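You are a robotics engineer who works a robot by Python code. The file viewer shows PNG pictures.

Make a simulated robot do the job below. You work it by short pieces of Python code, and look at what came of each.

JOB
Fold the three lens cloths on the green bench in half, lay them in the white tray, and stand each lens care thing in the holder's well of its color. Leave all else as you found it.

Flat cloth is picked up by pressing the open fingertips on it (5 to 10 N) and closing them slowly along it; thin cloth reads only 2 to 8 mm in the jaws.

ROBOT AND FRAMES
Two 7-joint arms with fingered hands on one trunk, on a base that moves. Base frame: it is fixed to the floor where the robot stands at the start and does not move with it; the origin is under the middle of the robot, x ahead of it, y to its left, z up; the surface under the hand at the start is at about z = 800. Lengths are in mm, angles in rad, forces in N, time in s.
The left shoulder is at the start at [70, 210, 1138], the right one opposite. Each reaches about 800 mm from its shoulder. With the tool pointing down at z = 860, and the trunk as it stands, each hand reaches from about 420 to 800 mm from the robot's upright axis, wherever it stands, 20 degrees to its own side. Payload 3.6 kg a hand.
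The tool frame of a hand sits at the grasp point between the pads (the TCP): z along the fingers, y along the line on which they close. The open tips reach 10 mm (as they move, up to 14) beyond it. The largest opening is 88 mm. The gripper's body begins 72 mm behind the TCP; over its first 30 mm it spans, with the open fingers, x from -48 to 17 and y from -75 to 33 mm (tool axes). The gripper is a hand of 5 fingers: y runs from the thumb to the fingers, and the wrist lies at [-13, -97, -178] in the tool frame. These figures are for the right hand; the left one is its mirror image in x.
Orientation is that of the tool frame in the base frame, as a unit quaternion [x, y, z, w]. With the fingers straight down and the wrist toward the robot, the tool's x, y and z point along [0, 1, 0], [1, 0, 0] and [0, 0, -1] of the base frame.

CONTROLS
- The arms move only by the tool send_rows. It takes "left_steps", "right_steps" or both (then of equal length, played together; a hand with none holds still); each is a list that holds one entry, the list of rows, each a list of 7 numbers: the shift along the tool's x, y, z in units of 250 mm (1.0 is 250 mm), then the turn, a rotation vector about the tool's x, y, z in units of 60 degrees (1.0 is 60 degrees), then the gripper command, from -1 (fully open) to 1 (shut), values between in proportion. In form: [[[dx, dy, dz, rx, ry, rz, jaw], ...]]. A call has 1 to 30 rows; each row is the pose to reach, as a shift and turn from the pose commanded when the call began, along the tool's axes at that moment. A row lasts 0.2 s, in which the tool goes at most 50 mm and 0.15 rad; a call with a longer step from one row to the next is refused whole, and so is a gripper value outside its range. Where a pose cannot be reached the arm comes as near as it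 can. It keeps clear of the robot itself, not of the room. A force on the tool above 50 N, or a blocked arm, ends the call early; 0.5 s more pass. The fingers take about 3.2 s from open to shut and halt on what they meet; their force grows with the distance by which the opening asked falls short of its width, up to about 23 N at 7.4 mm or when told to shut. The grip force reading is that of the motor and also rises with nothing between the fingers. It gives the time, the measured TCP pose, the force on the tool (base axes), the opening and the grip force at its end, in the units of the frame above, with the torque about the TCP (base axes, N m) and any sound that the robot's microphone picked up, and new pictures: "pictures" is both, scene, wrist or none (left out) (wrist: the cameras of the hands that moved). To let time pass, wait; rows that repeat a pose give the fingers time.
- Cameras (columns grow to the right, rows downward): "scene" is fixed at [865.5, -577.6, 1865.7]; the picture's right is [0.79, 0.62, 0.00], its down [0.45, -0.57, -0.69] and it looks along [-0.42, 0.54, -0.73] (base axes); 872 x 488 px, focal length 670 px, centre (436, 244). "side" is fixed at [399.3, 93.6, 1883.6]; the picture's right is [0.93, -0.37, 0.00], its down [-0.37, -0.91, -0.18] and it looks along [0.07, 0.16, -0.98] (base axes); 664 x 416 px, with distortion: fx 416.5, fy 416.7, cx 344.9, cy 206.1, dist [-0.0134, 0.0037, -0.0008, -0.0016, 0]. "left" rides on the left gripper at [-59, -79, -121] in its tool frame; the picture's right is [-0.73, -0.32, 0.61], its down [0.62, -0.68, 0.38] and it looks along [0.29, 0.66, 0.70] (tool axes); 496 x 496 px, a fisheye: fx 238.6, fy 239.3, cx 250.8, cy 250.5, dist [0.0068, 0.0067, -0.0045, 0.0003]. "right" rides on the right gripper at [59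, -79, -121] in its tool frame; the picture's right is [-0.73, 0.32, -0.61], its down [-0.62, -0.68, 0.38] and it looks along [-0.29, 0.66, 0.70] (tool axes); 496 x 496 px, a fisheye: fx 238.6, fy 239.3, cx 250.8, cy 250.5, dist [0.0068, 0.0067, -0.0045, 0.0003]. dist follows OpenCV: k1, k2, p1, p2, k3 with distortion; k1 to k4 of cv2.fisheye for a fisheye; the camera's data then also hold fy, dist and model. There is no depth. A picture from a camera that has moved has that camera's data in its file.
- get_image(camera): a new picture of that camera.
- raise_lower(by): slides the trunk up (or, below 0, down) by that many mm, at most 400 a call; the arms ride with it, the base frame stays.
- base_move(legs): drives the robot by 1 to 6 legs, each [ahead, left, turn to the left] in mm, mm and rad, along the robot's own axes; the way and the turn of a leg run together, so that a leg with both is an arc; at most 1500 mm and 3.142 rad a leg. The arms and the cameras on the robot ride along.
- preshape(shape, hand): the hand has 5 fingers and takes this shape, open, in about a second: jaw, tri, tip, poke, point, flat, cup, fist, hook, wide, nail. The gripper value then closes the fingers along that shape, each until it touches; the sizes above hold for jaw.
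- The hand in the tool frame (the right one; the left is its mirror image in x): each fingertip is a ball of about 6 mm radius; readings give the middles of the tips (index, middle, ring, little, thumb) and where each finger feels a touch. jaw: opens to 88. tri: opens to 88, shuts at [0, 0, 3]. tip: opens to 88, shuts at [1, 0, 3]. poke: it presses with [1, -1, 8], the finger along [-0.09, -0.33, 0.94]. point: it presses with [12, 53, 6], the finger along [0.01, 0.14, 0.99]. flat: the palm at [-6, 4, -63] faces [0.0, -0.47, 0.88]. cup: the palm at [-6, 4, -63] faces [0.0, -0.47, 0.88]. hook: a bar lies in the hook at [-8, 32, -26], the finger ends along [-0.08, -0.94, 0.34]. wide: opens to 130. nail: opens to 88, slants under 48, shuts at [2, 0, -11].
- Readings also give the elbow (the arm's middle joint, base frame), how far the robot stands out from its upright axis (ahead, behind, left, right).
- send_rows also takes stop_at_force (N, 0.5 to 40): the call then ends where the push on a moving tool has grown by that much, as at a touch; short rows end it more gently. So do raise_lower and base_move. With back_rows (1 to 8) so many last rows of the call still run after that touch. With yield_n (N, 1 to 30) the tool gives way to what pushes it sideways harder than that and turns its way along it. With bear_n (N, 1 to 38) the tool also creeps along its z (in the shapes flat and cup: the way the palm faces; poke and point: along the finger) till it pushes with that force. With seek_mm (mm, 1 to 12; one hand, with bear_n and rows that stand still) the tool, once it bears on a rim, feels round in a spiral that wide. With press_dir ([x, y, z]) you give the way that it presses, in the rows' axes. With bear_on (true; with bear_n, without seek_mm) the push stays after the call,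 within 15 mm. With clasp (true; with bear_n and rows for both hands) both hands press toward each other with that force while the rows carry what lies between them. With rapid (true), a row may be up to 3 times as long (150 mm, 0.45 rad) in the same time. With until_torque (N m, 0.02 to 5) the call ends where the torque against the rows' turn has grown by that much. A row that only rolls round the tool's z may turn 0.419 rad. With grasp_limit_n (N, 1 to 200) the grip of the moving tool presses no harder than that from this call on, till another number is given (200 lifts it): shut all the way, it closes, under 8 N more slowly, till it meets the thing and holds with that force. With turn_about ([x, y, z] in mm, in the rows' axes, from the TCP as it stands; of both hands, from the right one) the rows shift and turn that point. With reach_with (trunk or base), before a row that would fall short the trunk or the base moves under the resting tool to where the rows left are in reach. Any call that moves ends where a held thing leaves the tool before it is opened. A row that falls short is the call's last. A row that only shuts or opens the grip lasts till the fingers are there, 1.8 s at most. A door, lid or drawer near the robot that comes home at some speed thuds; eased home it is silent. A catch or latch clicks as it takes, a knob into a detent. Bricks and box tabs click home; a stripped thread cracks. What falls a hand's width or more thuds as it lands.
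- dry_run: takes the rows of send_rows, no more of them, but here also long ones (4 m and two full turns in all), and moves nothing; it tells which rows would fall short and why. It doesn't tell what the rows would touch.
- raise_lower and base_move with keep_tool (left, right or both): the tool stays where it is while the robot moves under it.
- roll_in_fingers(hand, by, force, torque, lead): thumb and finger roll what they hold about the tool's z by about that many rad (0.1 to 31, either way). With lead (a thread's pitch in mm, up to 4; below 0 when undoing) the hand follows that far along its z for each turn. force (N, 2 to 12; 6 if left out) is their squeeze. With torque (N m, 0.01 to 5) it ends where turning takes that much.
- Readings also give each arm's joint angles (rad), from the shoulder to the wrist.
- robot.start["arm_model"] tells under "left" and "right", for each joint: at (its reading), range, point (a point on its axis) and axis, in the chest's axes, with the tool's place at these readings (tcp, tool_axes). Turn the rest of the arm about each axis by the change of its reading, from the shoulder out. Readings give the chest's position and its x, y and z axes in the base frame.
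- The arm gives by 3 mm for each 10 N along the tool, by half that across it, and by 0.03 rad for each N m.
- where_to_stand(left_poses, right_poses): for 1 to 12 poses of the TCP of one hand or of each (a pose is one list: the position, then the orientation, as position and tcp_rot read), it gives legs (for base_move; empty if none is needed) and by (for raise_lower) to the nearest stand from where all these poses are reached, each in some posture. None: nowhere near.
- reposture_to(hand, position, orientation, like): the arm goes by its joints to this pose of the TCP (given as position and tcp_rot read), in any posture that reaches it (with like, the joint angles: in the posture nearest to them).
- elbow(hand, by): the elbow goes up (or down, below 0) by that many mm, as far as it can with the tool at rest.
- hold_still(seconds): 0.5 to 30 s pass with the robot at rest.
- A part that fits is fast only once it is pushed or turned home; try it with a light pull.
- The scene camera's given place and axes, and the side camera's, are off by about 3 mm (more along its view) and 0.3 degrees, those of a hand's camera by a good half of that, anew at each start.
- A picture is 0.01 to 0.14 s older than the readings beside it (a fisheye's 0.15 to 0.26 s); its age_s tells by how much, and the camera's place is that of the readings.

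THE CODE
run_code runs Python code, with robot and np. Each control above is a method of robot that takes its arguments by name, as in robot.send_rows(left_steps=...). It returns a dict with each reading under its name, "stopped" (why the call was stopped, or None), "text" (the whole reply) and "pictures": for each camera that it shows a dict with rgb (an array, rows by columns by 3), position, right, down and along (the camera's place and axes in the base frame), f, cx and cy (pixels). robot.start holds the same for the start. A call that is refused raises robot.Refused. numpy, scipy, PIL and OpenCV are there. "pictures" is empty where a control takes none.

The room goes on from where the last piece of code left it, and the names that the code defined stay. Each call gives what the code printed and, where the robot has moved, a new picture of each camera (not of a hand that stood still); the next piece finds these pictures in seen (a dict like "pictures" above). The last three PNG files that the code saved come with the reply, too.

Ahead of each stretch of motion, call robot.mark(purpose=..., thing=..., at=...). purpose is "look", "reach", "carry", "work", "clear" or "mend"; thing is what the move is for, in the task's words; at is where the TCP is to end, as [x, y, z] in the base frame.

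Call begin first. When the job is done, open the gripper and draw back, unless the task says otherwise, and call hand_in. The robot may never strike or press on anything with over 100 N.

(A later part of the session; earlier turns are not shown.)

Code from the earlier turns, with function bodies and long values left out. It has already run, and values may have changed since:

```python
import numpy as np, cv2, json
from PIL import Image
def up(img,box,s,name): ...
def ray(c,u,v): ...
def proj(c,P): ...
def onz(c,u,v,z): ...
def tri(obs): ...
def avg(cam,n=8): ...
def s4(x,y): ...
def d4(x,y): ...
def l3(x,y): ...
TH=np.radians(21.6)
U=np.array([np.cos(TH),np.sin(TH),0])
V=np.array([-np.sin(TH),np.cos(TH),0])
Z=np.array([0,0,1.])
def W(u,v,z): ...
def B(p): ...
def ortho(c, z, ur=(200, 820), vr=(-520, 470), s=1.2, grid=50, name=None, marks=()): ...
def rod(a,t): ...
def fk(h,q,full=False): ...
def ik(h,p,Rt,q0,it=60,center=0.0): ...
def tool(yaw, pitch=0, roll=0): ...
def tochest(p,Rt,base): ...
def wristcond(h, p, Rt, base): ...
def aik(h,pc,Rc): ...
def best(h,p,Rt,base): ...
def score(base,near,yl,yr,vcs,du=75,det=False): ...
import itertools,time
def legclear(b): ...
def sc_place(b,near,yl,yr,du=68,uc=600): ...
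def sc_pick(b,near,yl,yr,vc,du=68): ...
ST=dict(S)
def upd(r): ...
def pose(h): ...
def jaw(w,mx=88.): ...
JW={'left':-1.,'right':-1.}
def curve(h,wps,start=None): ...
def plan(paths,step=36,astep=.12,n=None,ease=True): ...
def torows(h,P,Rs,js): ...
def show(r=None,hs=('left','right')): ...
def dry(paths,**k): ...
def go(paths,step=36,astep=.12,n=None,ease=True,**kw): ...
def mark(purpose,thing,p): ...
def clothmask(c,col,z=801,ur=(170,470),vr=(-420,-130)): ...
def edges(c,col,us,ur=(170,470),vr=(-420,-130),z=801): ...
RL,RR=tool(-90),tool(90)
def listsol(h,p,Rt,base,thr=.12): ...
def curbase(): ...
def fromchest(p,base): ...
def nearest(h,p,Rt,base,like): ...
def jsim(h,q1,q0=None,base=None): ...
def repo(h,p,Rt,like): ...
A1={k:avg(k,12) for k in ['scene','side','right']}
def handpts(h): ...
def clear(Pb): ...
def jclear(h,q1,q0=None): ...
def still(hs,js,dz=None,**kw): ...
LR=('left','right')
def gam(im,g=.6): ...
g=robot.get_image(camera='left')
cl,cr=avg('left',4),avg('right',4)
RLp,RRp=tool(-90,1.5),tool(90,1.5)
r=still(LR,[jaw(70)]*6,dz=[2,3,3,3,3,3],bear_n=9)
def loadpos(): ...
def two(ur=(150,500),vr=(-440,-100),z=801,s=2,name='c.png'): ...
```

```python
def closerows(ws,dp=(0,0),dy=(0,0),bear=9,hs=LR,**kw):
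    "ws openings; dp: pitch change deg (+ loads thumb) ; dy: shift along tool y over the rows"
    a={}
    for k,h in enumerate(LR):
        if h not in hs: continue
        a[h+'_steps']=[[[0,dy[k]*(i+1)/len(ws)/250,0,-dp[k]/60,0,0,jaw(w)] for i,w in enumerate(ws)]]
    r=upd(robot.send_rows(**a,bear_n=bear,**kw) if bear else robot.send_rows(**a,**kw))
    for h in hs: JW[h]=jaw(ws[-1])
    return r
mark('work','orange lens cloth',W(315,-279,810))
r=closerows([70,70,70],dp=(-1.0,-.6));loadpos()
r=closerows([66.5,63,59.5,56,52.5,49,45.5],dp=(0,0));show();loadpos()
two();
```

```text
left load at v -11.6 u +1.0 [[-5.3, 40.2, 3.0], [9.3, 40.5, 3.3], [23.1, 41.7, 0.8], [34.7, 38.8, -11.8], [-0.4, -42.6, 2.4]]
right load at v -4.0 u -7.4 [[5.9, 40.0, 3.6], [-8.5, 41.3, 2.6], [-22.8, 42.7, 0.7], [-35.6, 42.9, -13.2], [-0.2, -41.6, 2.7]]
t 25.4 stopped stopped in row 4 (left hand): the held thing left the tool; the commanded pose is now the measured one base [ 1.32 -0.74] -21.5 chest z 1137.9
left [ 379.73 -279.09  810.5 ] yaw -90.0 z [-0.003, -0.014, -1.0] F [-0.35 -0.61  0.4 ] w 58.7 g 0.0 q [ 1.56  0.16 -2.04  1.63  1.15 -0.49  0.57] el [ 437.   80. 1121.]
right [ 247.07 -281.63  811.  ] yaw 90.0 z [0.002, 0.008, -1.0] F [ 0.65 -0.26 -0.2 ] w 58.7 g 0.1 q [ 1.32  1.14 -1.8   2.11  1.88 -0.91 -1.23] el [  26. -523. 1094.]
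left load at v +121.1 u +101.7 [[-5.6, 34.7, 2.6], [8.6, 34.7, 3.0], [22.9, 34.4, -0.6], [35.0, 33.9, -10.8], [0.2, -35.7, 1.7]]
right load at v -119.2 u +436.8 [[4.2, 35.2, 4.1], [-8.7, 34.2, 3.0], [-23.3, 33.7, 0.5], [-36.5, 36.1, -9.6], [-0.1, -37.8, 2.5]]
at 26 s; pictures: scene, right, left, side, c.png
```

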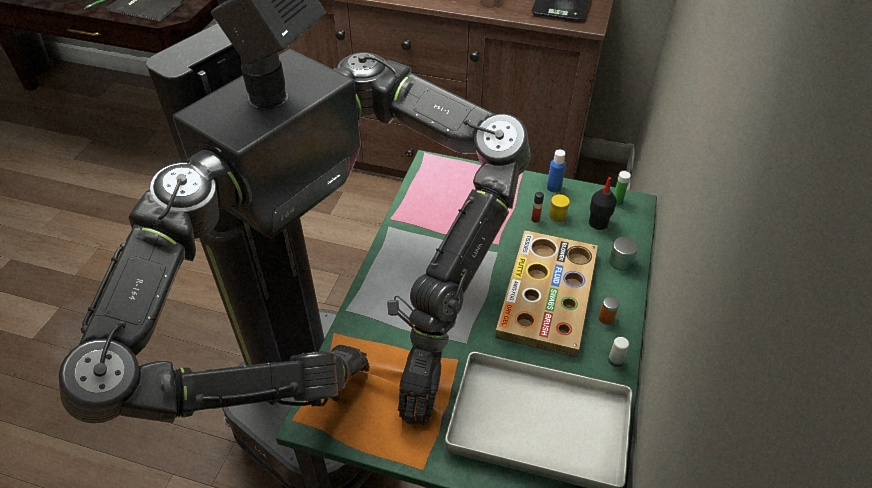

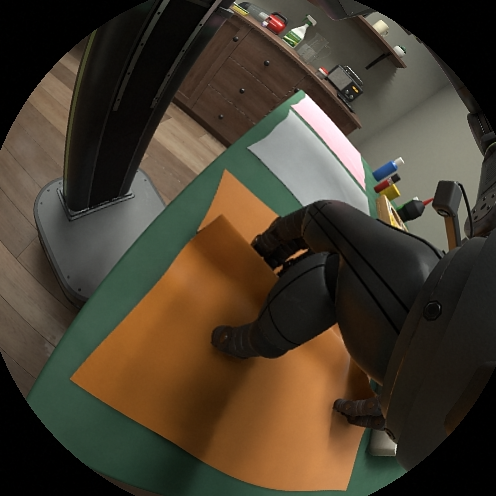

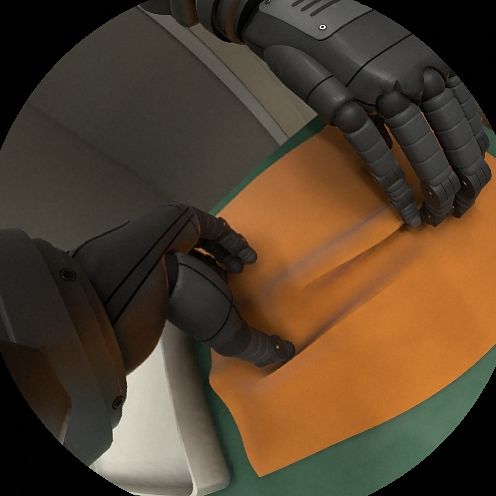

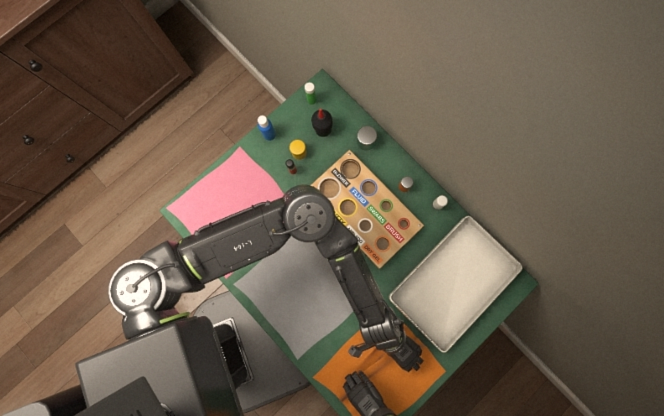

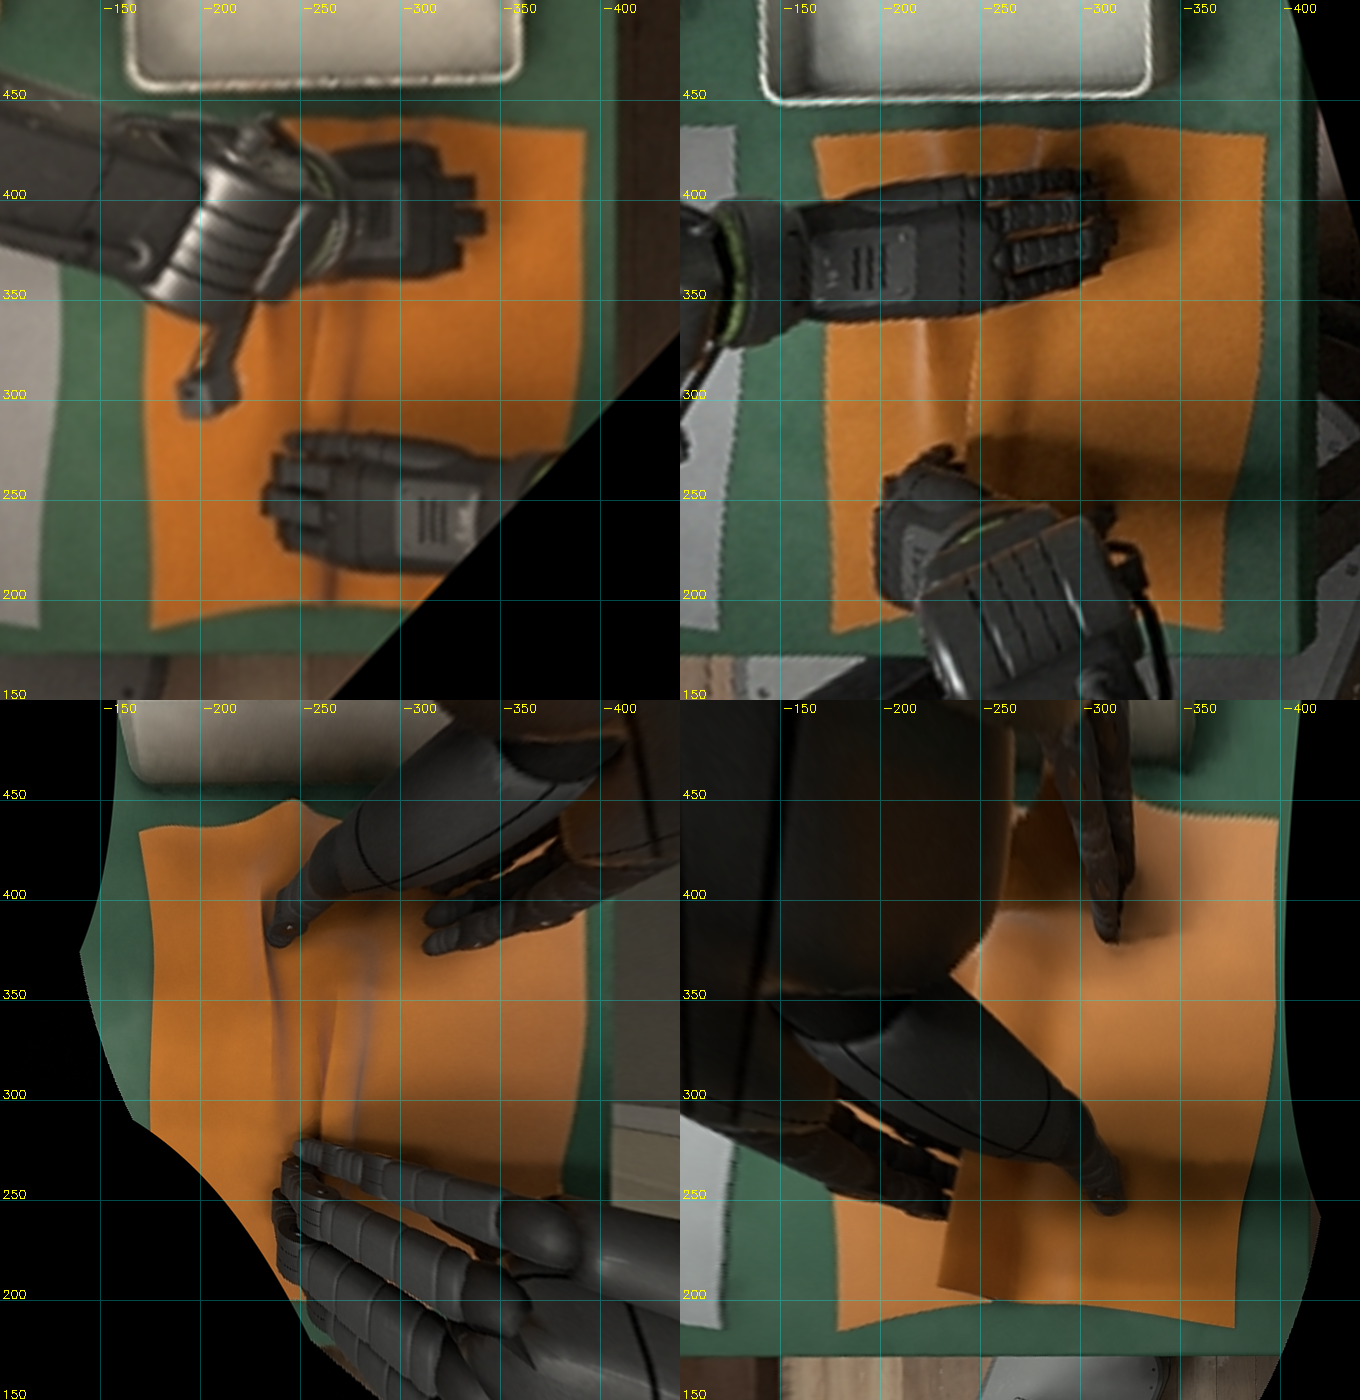

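```python
JW['left']=jaw(58.7);JW['right']=jaw(58.7)
pL,_=pose('left')
r=go({'left':[(pL,tool(-90,.7),jaw(58.7)),(pL,tool(-90,.7),jaw(58.7)),(pL,tool(-90,.7),jaw(58.7))],
      'right':[(W(247,-281,814.5),tool(90,.7),jaw(58.7)),(W(247,-276,814.5),None,jaw(46)),(W(247,-276,812),None,jaw(46))]},n=5,ease=False)
def press(ws,N=8,n=5,dp=(0,0)):
    a={h+'_steps':[[[0,0,0,-dp[k]/60,0,0,jaw(ws[k])]]*n] for k,h in enumerate(LR)}
    r=upd(robot.send_rows(**a,bear_n=N));return r
r=press((58.7,46));show();loadpos()
two();
```

```text
t 29.9 stopped None base [ 1.28 -0.83] -21.5 chest z 1138.4
left [ 379.34 -279.25  810.3 ] yaw -90.0 z [-0.002, -0.01, -1.0] F [ 0.84 -1.41  9.2 ] w 62.0 g 0.0 q [ 1.56  0.16 -2.04  1.62  1.16 -0.49  0.56] el [ 436.   77. 1121.]
right [ 246.51 -274.63  811.  ] yaw 90.0 z [0.005, 0.007, -1.0] F [0.56 0.32 8.6 ] w 46.9 g 0.1 q [ 1.31  1.13 -1.8   2.12  1.86 -0.9  -1.2 ] el [  29. -524. 1092.]
left load at v +32.1 u -7.2 [[-4.6, 34.9, 2.5], [8.8, 36.0, 2.5], [22.6, 36.4, 0.4], [35.7, 36.7, -10.7], [1.0, -37.1, 3.5]]
right load at v -9.3 u -4.9 [[4.5, 30.3, 3.6], [-8.4, 28.8, 3.9], [-23.0, 29.7, 0.9], [-35.1, 31.0, -10.6], [0.4, -29.9, 3.3]]
at 30 s; pictures: scene, right, side, c.png
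```

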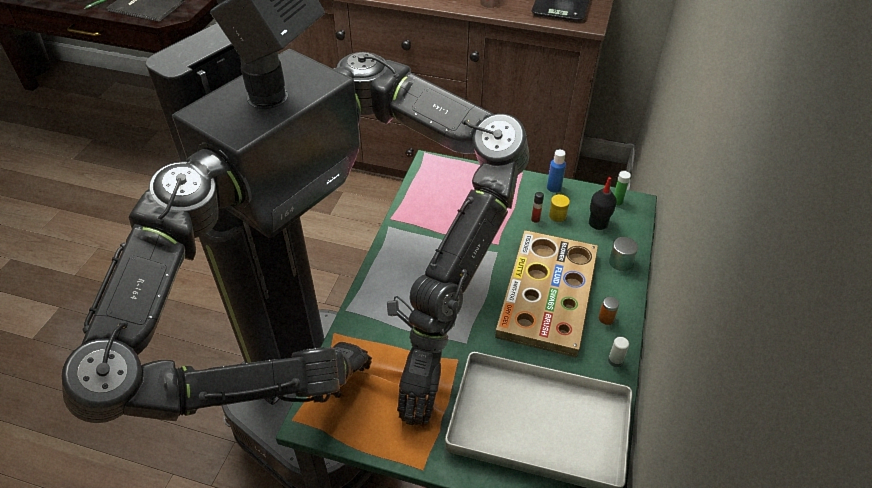

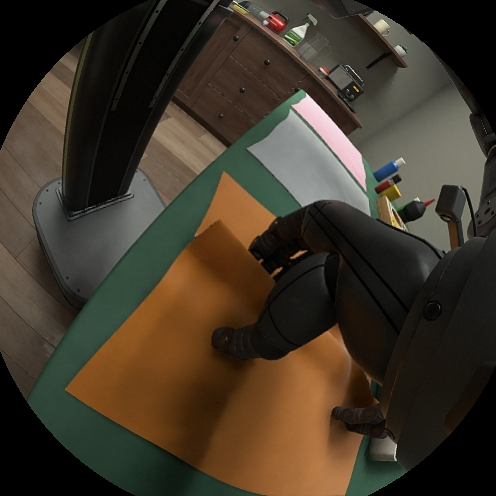

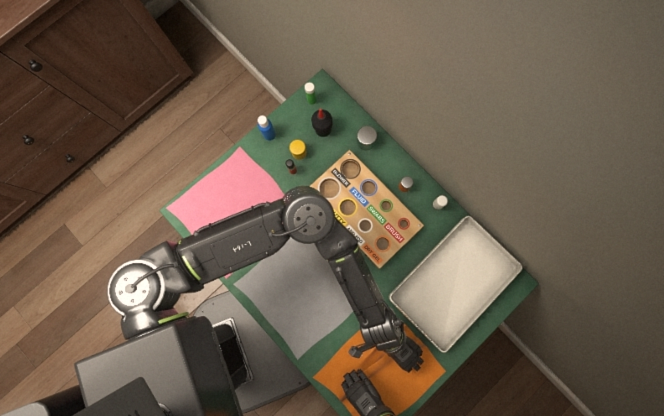

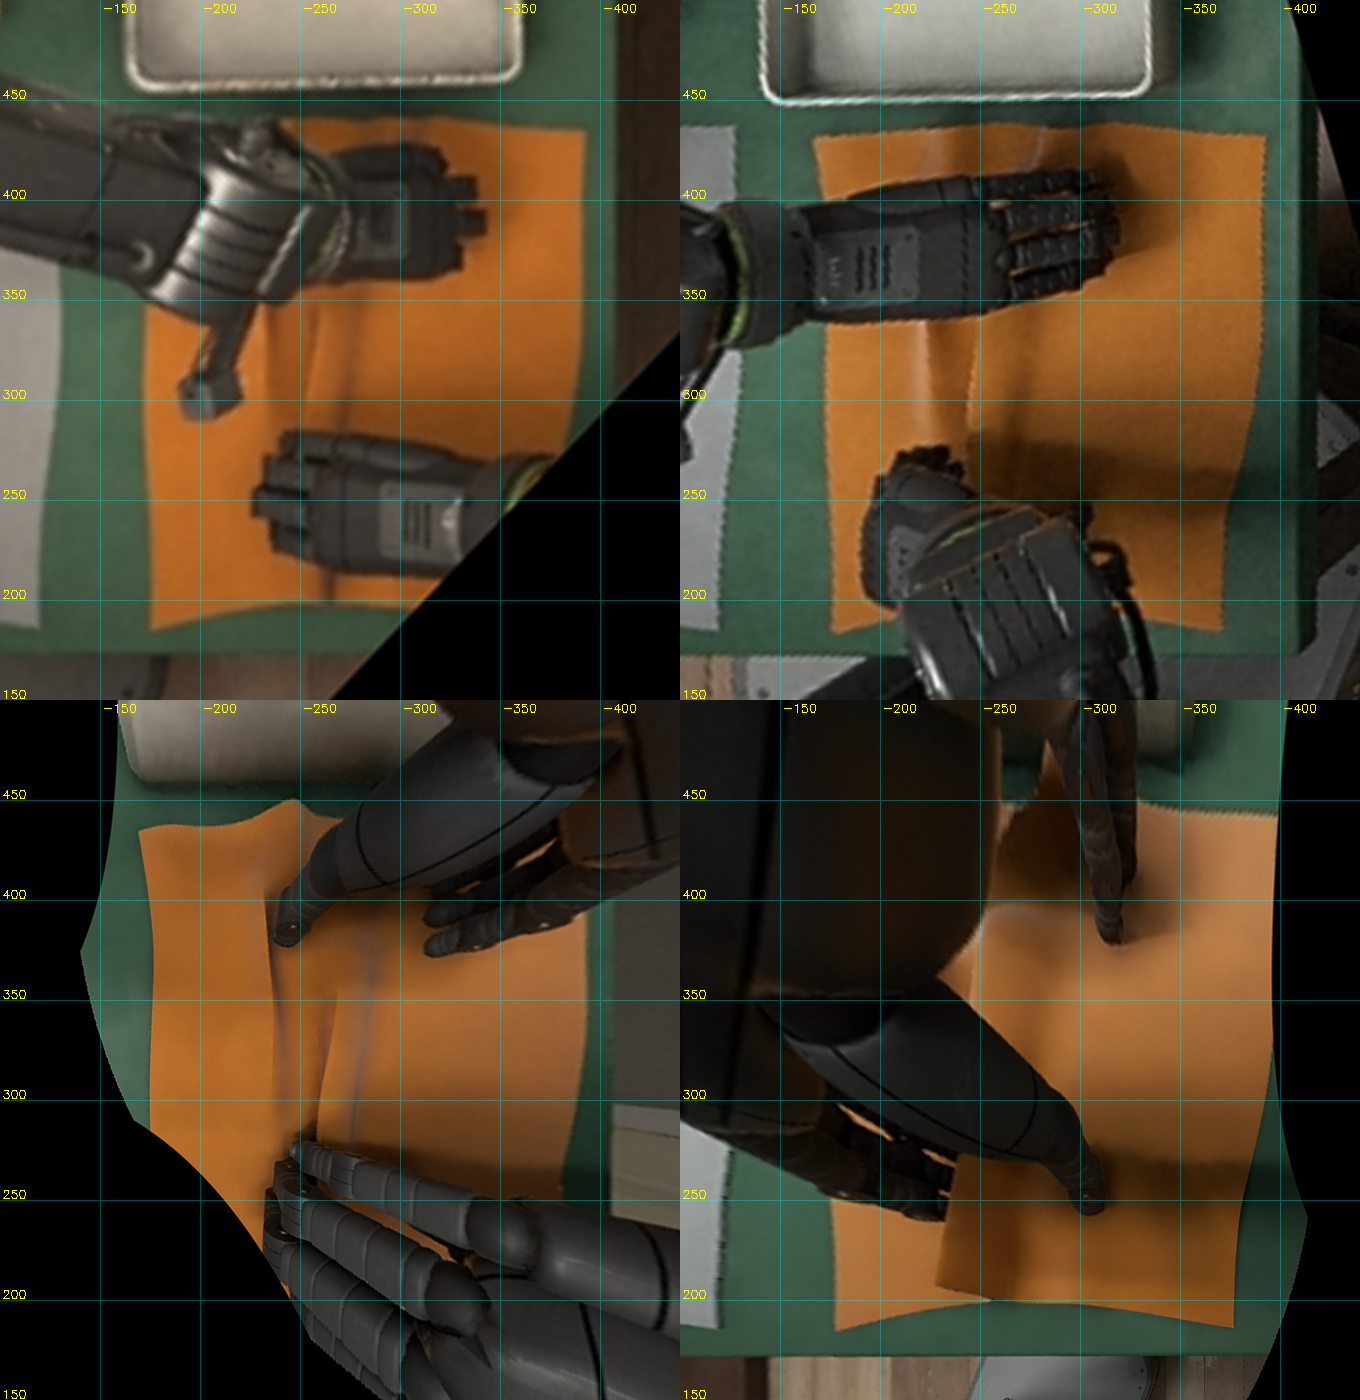

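```python
r=press((58.7,46),n=2,dp=(-.45,-.15));loadpos()
r=still(LR,[1,1,1,1],bear_n=8);show();loadpos()
cs=two()
up(gam(cs[2]['rgb']),(160,150,460,400),3,'a.png');up(gam(cs[3]['rgb']),(150,160,420,450),3,'b.png')
```

```text
left load at v -11.1 u -1.8 [[-4.6, 34.9, 2.5], [9.0, 36.3, 3.0], [22.6, 36.4, 0.4], [35.7, 36.7, -10.7], [-0.2, -37.6, 1.7]]
right load at v +12.9 u -14.0 [[5.0, 27.5, 3.9], [-9.9, 25.7, 3.1], [-22.7, 21.4, -0.5], [-34.9, 23.2, -10.8], [-0.1, -27.5, 1.9]]
t 34.1 stopped None base [ 1.19 -0.79] -21.5 chest z 1138.5
left [ 379.1  -279.59  810.3 ] yaw -90.1 z [-0.001, -0.016, -1.0] F [ 1.04 -1.17 11.9 ] w 9.2 g 23.2 q [ 1.55  0.16 -2.04  1.62  1.16 -0.49  0.56] el [ 436.   78. 1120.]
right [ 245.36 -274.82  810.8 ] yaw 90.0 z [-0.001, 0.015, -1.0] F [-3.43 -1.33 10.7 ] w 3.3 g 23.1 q [ 1.31  1.13 -1.8   2.11  1.87 -0.9  -1.22] el [  28. -523. 1092.]
left load at v -7.4 u -6.5 [[-5.3, 7.9, 3.7], [8.8, 9.9, 0.1], [23.0, 6.1, 0.5], [35.7, 7.9, -10.4], [-3.1, -2.8, -1.1]]
right load at v +21.3 u -20.7 [[7.6, 10.2, 4.6], [-8.2, 4.2, 0.9], [-22.5, 2.1, 1.3], [-36.1, 3.8, -10.1], [2.1, 2.8, -2.3]]
at 35 s; pictures: scene, right, left, side, c.png, a.png, b.png
```

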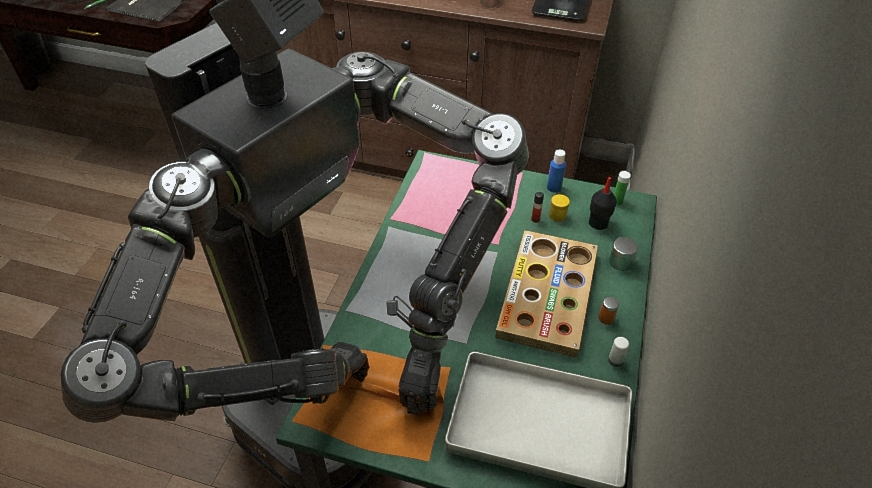

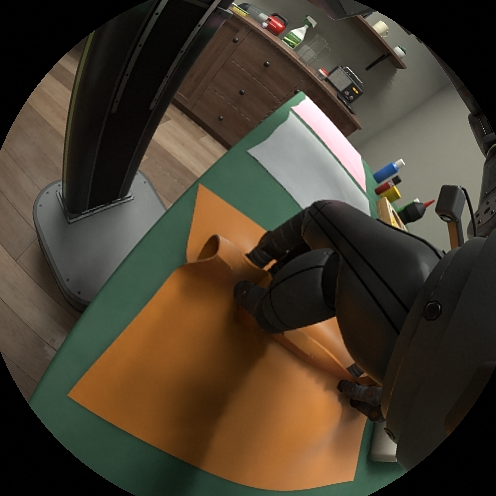

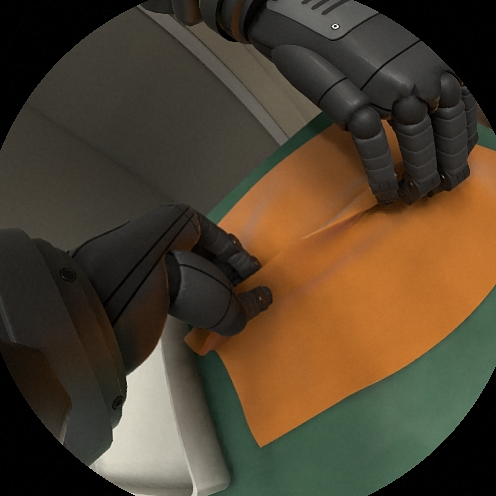

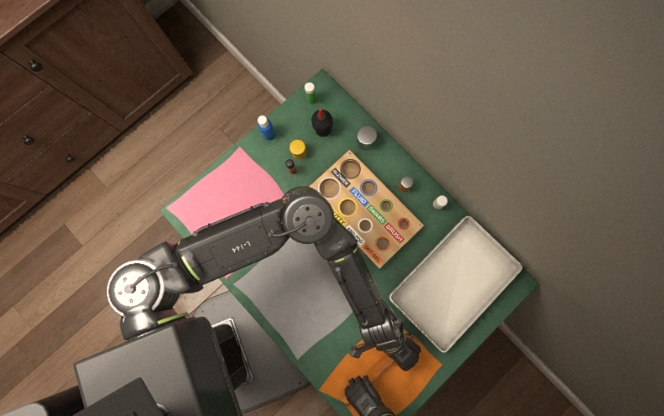

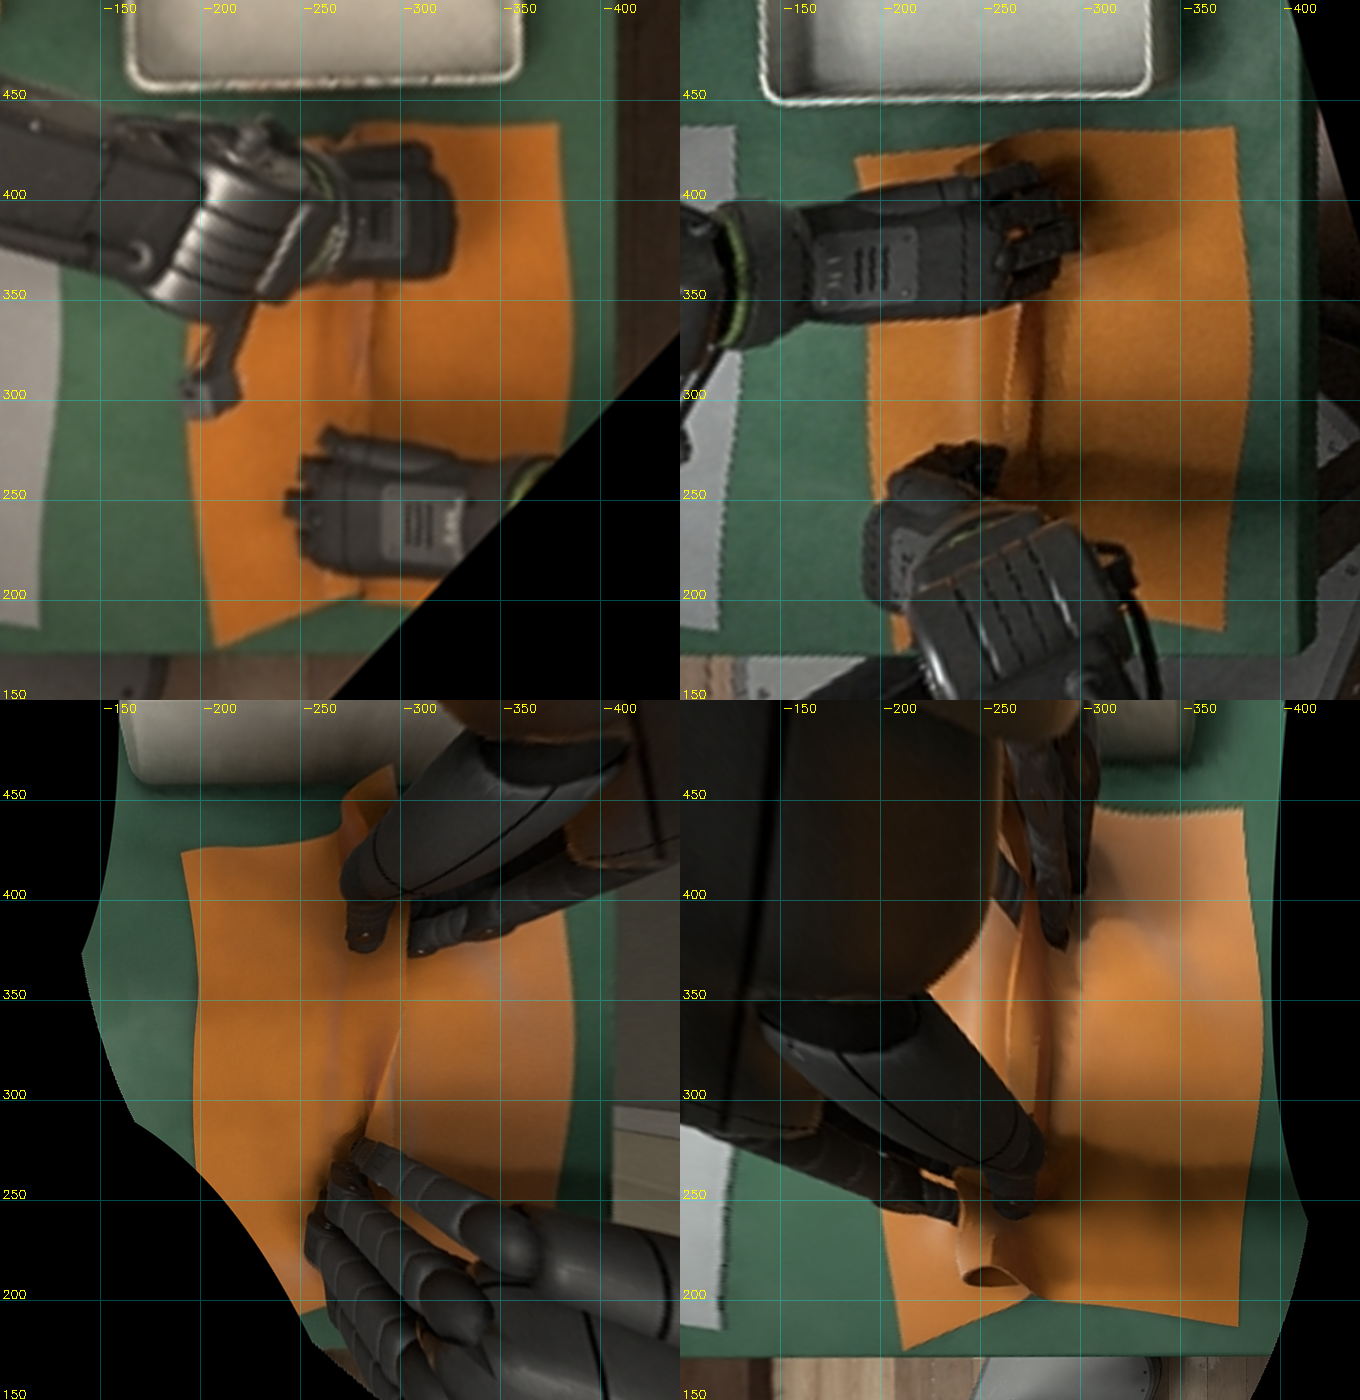

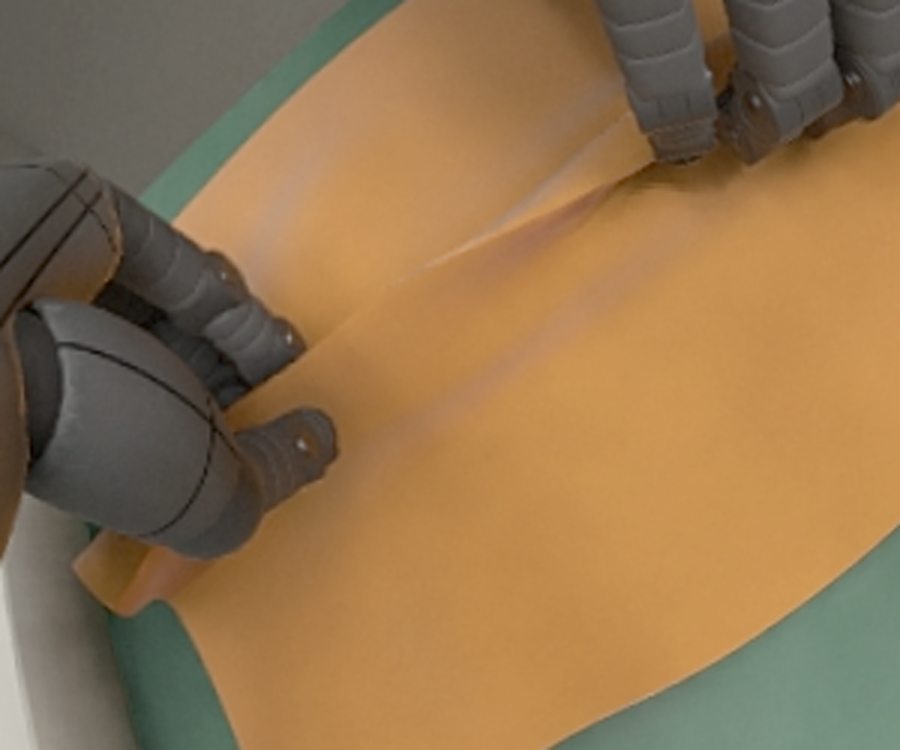

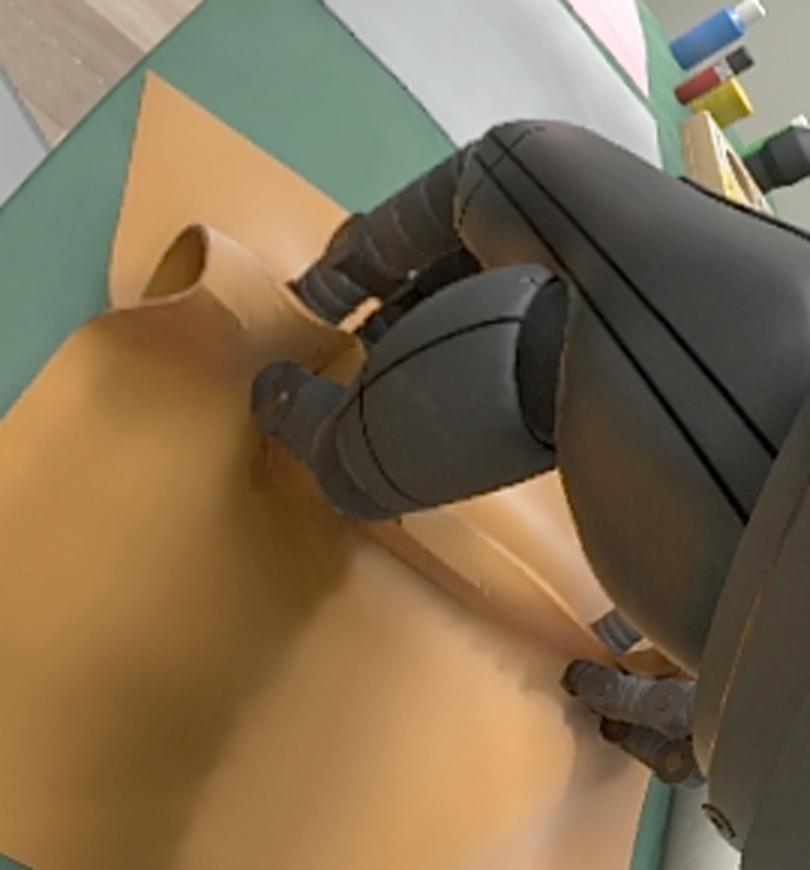

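```python
mark('work','orange lens cloth',W(315,-277,950))
r=go({'left':[(W(380,-278,822),None,1),(W(381,-276,950),RL,1)],'right':[(W(245.5,-275,822),None,1),(W(245,-274,950),RR,1)]},step=12)
show();print(ST['left_fingertips'],ST['right_fingertips'])
cs=[avg(k,3) for k in('side','scene','left','right')]
up(cs[1]['rgb'],(280,290,480,470),5,'a.png')
```

```text
t 37.8 stopped None base [ 1.28 -0.83] -21.5 chest z 1138.0
left [ 380.81 -276.61  945.7 ] yaw -90.0 z [0.001, 0.006, -1.0] F [-2.81  0.79  0.2 ] w 0.7 g 23.4 q [ 1.83  0.23 -1.9   1.75  1.52 -0.66  0.41] el [ 434.   99. 1207.]
right [ 246.03 -274.23  946.5 ] yaw 90.1 z [0.001, -0.006, -1.0] F [ 3.71  0.14 -0.9 ] w 0.0 g 23.1 q [ 1.58  1.21 -1.62  2.27  2.07 -1.15 -1.01] el [  12. -529. 1138.]
[[-4.6, 8.6, 5.2], [10.0, 5.8, 2.2], [23.3, 0.2, 0.2], [34.9, 0.6, -10.5], [-3.0, -3.6, 0.6]] [[5.5, 10.6, 3.8], [-9.9, 3.0, 1.9], [-22.8, 0.8, 1.3], [-36.0, 2.2, -10.2], [1.7, 3.3, -0.5]]
at 38 s; pictures: scene, right, left, side, a.png
```

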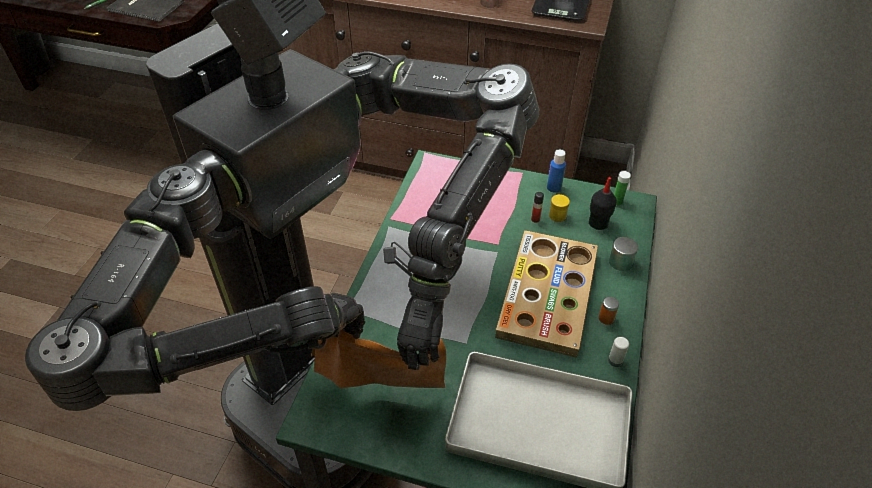

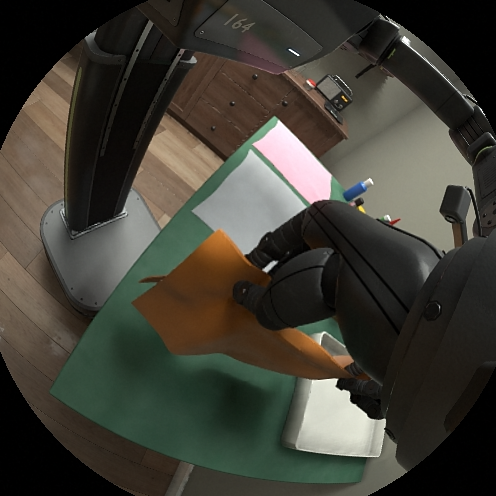

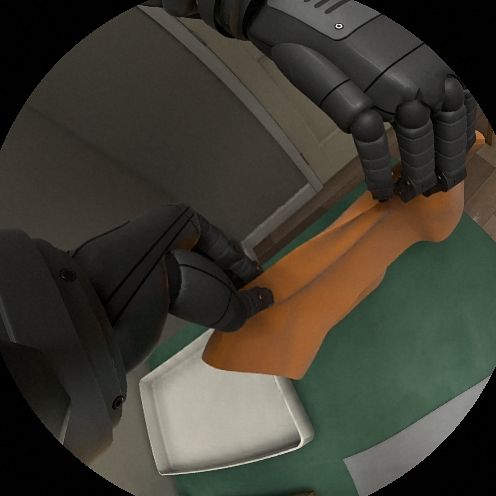

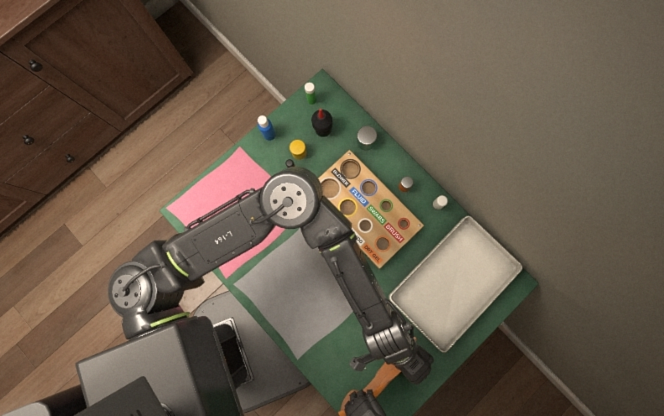

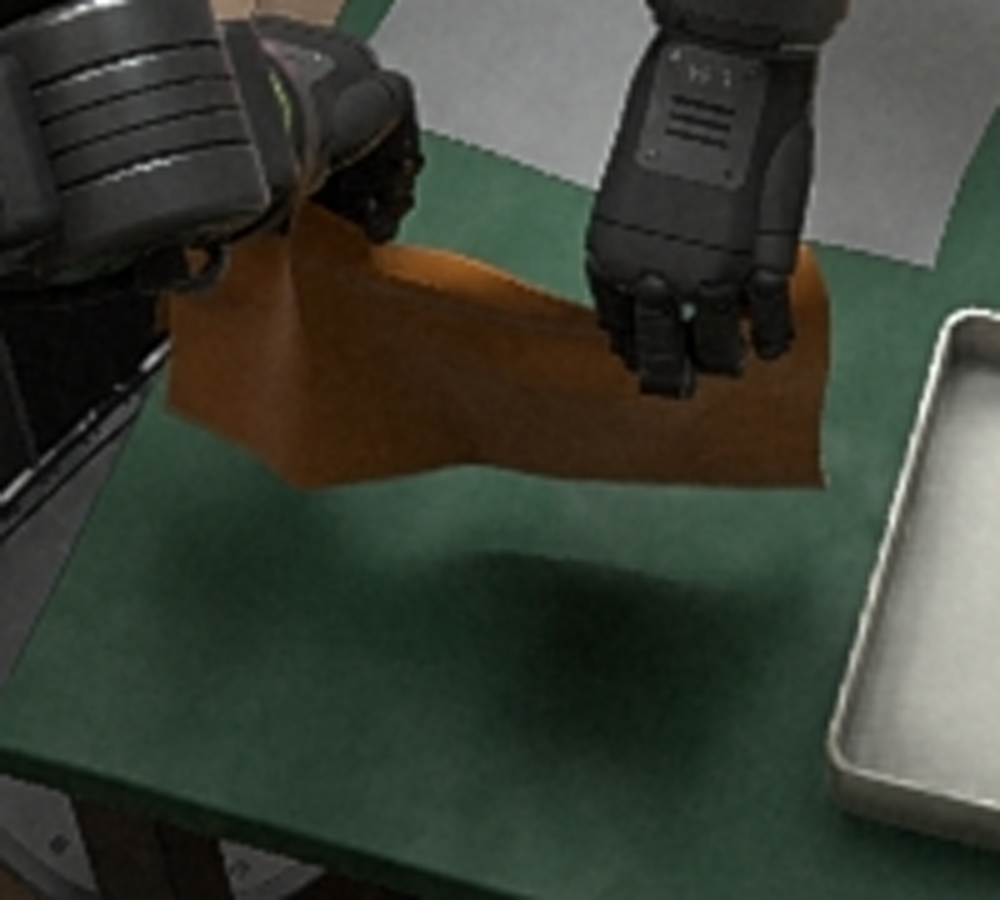

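```python
sdn,scn,lfn,rtn=cs
def T(*o):
    p,e=tri(list(o));return B(p).round(1),np.abs(e).max()
print('near-right corner',T((rtn,132,302),(scn,313,371.6)))
print('kink',T((rtn,175,354),(scn,341,387.6)))
def onv(c,x,y,v):
    d=ray(c,x,y);t=(v-c['position']@V)/(d@V);return B(c['position']+t*d).round(1)
def onu(c,x,y,u):
    d=ray(c,x,y);t=(u-c['position']@U)/(d@U);return B(c['position']+t*d).round(1)
print('far-right corner',[onu(scn,445,387.6,u) for u in(432,437,442)],onv(scn,445,387.6,-278))
print('far-left corner',[onv(lfn,301,378,v) for v in(-275,-265,-255)])
print('near-left corner',[onv(rtn,140,281,v) for v in(-275,-265,-255)])
up(gam(rtn['rgb']),(110,200,400,420),4,'a.png');up(gam(lfn['rgb']),(180,110,496,400),3.5,'b.png')
Image.fromarray(np.hstack([ortho(A1['side'],832,ur=(430,790),vr=(-380,-130),s=2.2),ortho(A1['scene'],832,ur=(430,790),vr=(-380,-130),s=2.2)])).save('c.png')
```

```text
near-right corner (array([ 195.5, -289.1,  837.3]), np.float64(0.2))
kink (array([ 256.8, -308.2,  841.2]), np.float64(0.8))
far-right corner [array([ 432. , -258.1,  845. ]), array([ 437. , -276.7,  876.9]), array([ 442. , -295.4,  908.8])] [ 437.3 -278.   879.1]
far-left corner [array([ 549.1, -275. ,  573.7]), array([ 520.2, -265. ,  636.7]), array([ 491.2, -255. ,  699.6])]
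near-left corner [array([ 189.7, -275. ,  859.3]), array([ 190. , -265. ,  832.3]), array([ 190.2, -255. ,  805.4])]
at 38 s; pictures: a.png, b.png, c.png
```

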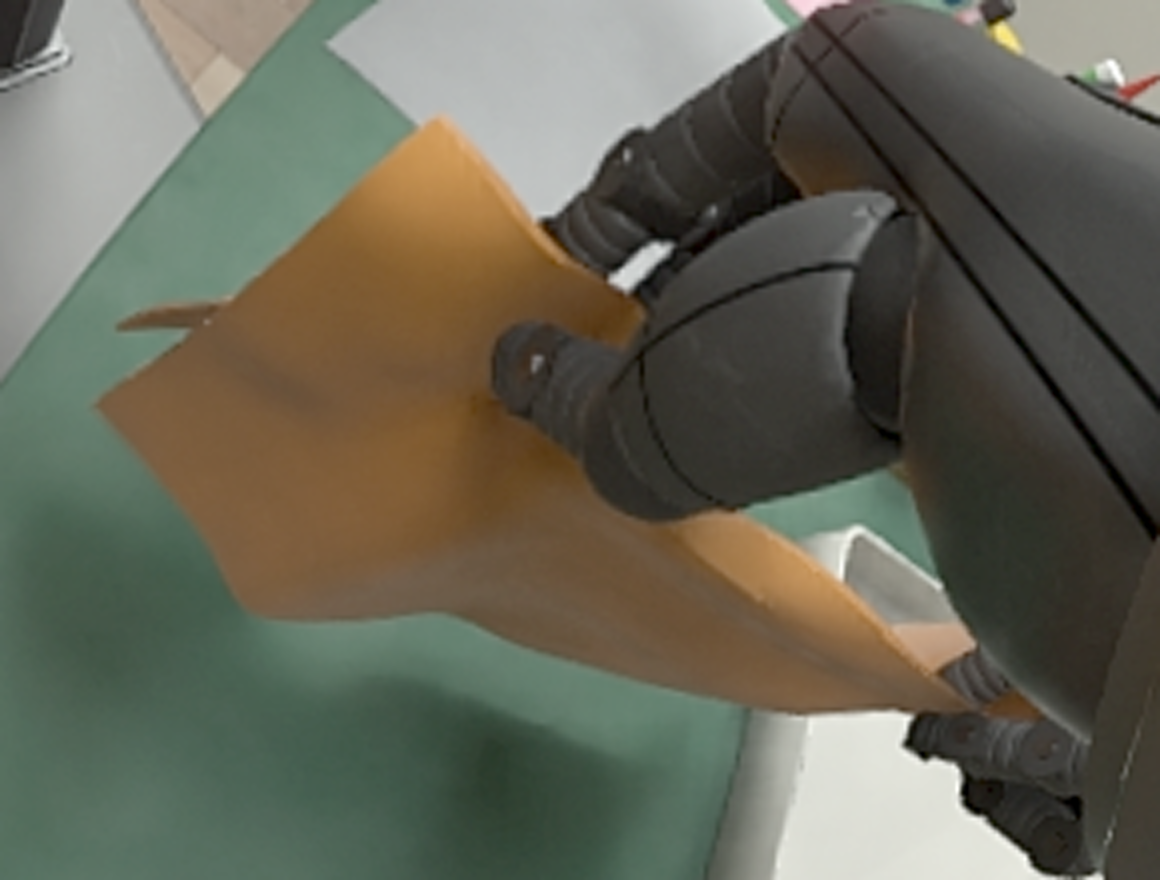

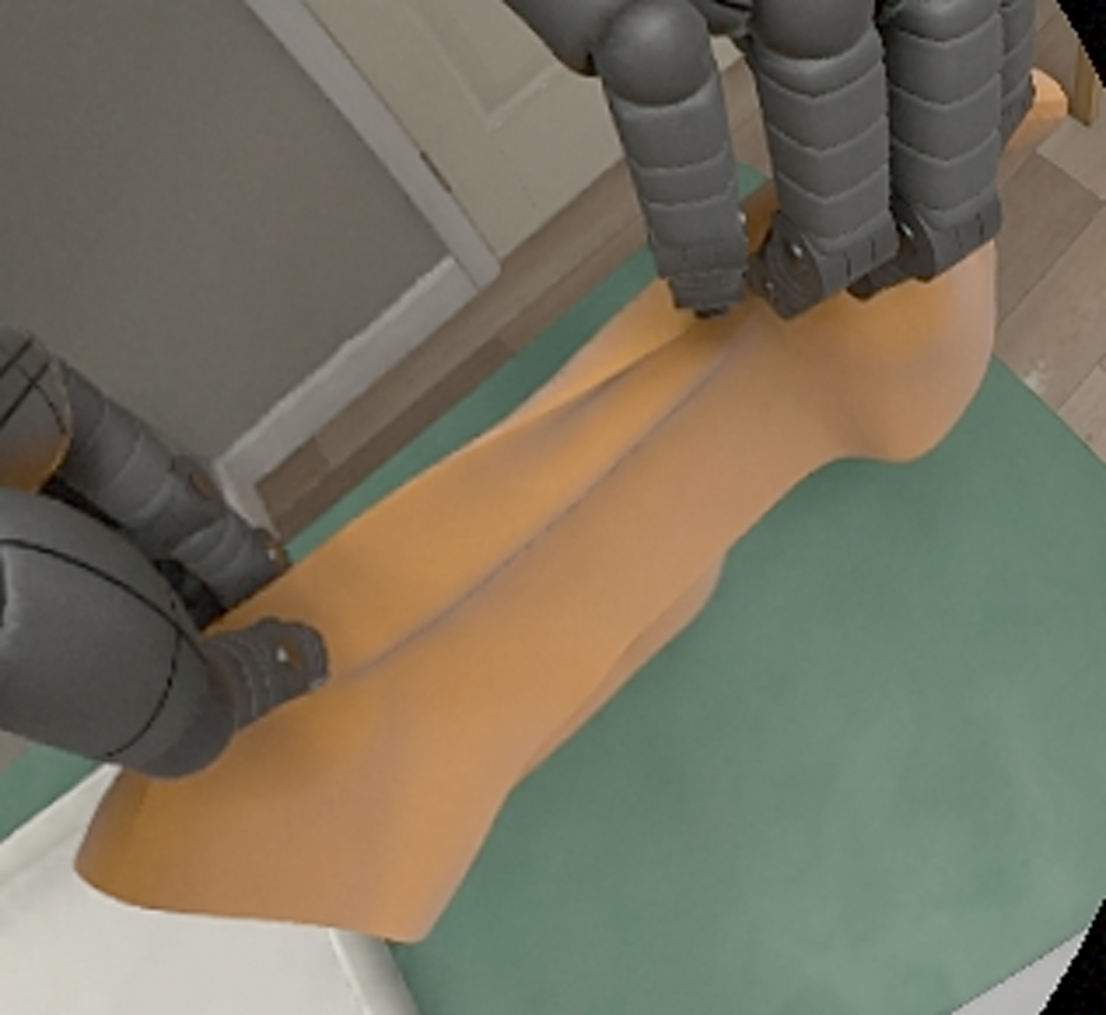

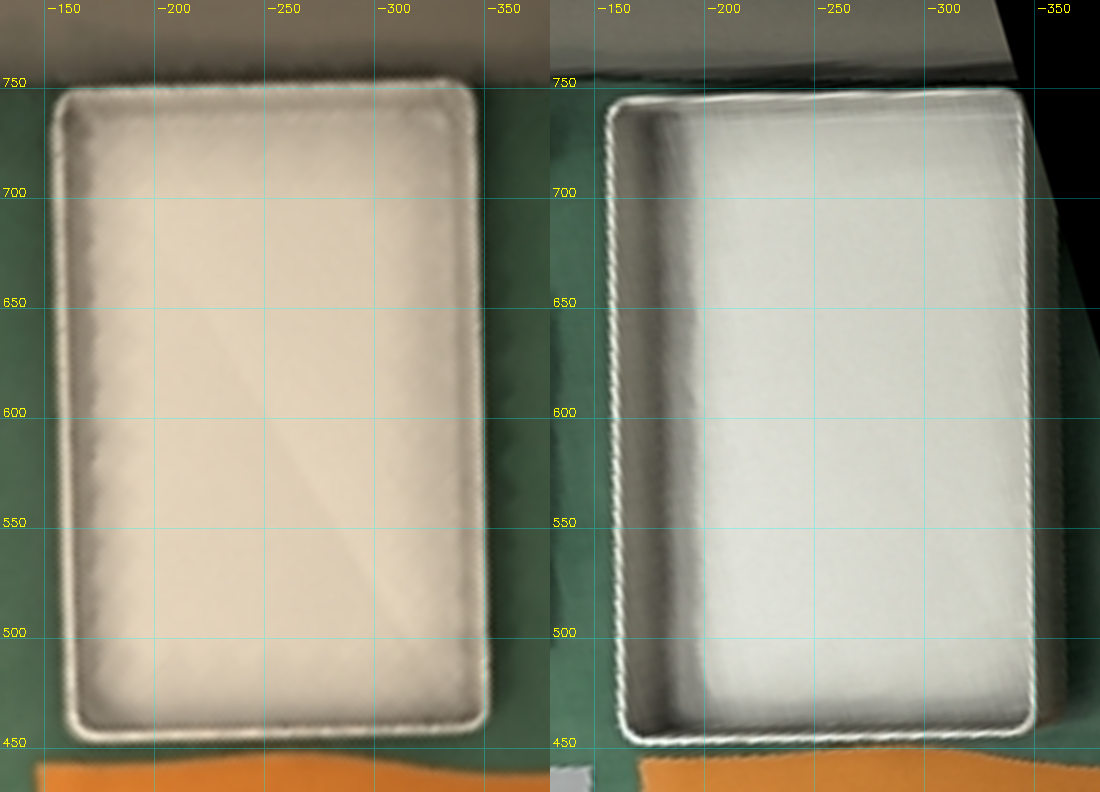

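```python
def sc_lay(b):
    m=9
    for h,yaw,u in(('left',-90,668),('right',90,534)):
        for v,z in[(-310,818),(-180,915),(-190,960)]:
            m=min(m,best(h,W(u,v,z),tool(yaw),b)[0])
    return m
rr=sorted([(round(float(sc_lay(b)),2),b,round(legclear(b))) for b in itertools.product([80,100,120],[-50,-35,-20,0],[-21.5,-25,-28],[1138])],reverse=True)
for x in rr[:14]:print(x)
def via(p,Rt,bfrom,bto):
    "pose to take now so that after driving from bfrom to bto it is p,Rt"
    pc,Rc=tochest(p,Rt,(bto[0],bto[1],bto[2],bfrom[3]));Rb=rod(Z,TH+np.radians(bfrom[2]))
    return fromchest(pc,bfrom),Rb@Rc
bT=(110,-25,-25,1138)
pa={}
for h,yaw,u in(('left',-90,667),('right',90,535)):
    p,Rt=via(W(u,-195,960),tool(yaw),curbase(),bT);print(h,B(p));p0,_=pose(h)
    pa[h]=[(p0+(p-p0)*[.15,.15,.9],None,1),(p,Rt,1)]
dry(pa,step=20);
```

```text
(0.47, (120, -50, -25, 1138), 23)
(0.47, (120, -50, -28, 1138), 22)
(0.45, (120, -35, -25, 1138), 38)
(0.44, (120, -35, -28, 1138), 36)
(0.44, (100, -50, -28, 1138), 27)
(0.43, (120, -50, -21.5, 1138), 27)
(0.42, (120, -20, -28, 1138), 42)
(0.42, (100, -35, -28, 1138), 41)
(0.42, (100, -50, -25, 1138), 27)
(0.41, (120, -20, -25, 1138), 49)
(0.38, (120, 0, -28, 1138), 42)
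(0.38, (120, -35, -21.5, 1138), 42)
(0.38, (100, -20, -28, 1138), 56)
(0.38, (80, -50, -28, 1138), 35)
left [ 568.78 -137.88  960.  ]
right [ 437.03 -145.98  960.  ]
rows 14 every row is in reach
left fingertips at the last pose, as now bent (base frame): [[579.0, 72.0, 955.0], [591.0, 80.0, 958.0], [601.0, 91.0, 960.0], [612.0, 95.0, 970.0], [575.0, 84.0, 959.0]]
right fingertips at the last pose, as now bent (base frame): [[450.0, 33.0, 956.0], [468.0, 32.0, 958.0], [480.0, 36.0, 959.0], [493.0, 43.0, 970.0], [457.0, 27.0, 961.0]]
at 39 s; pictures: scene, side
```

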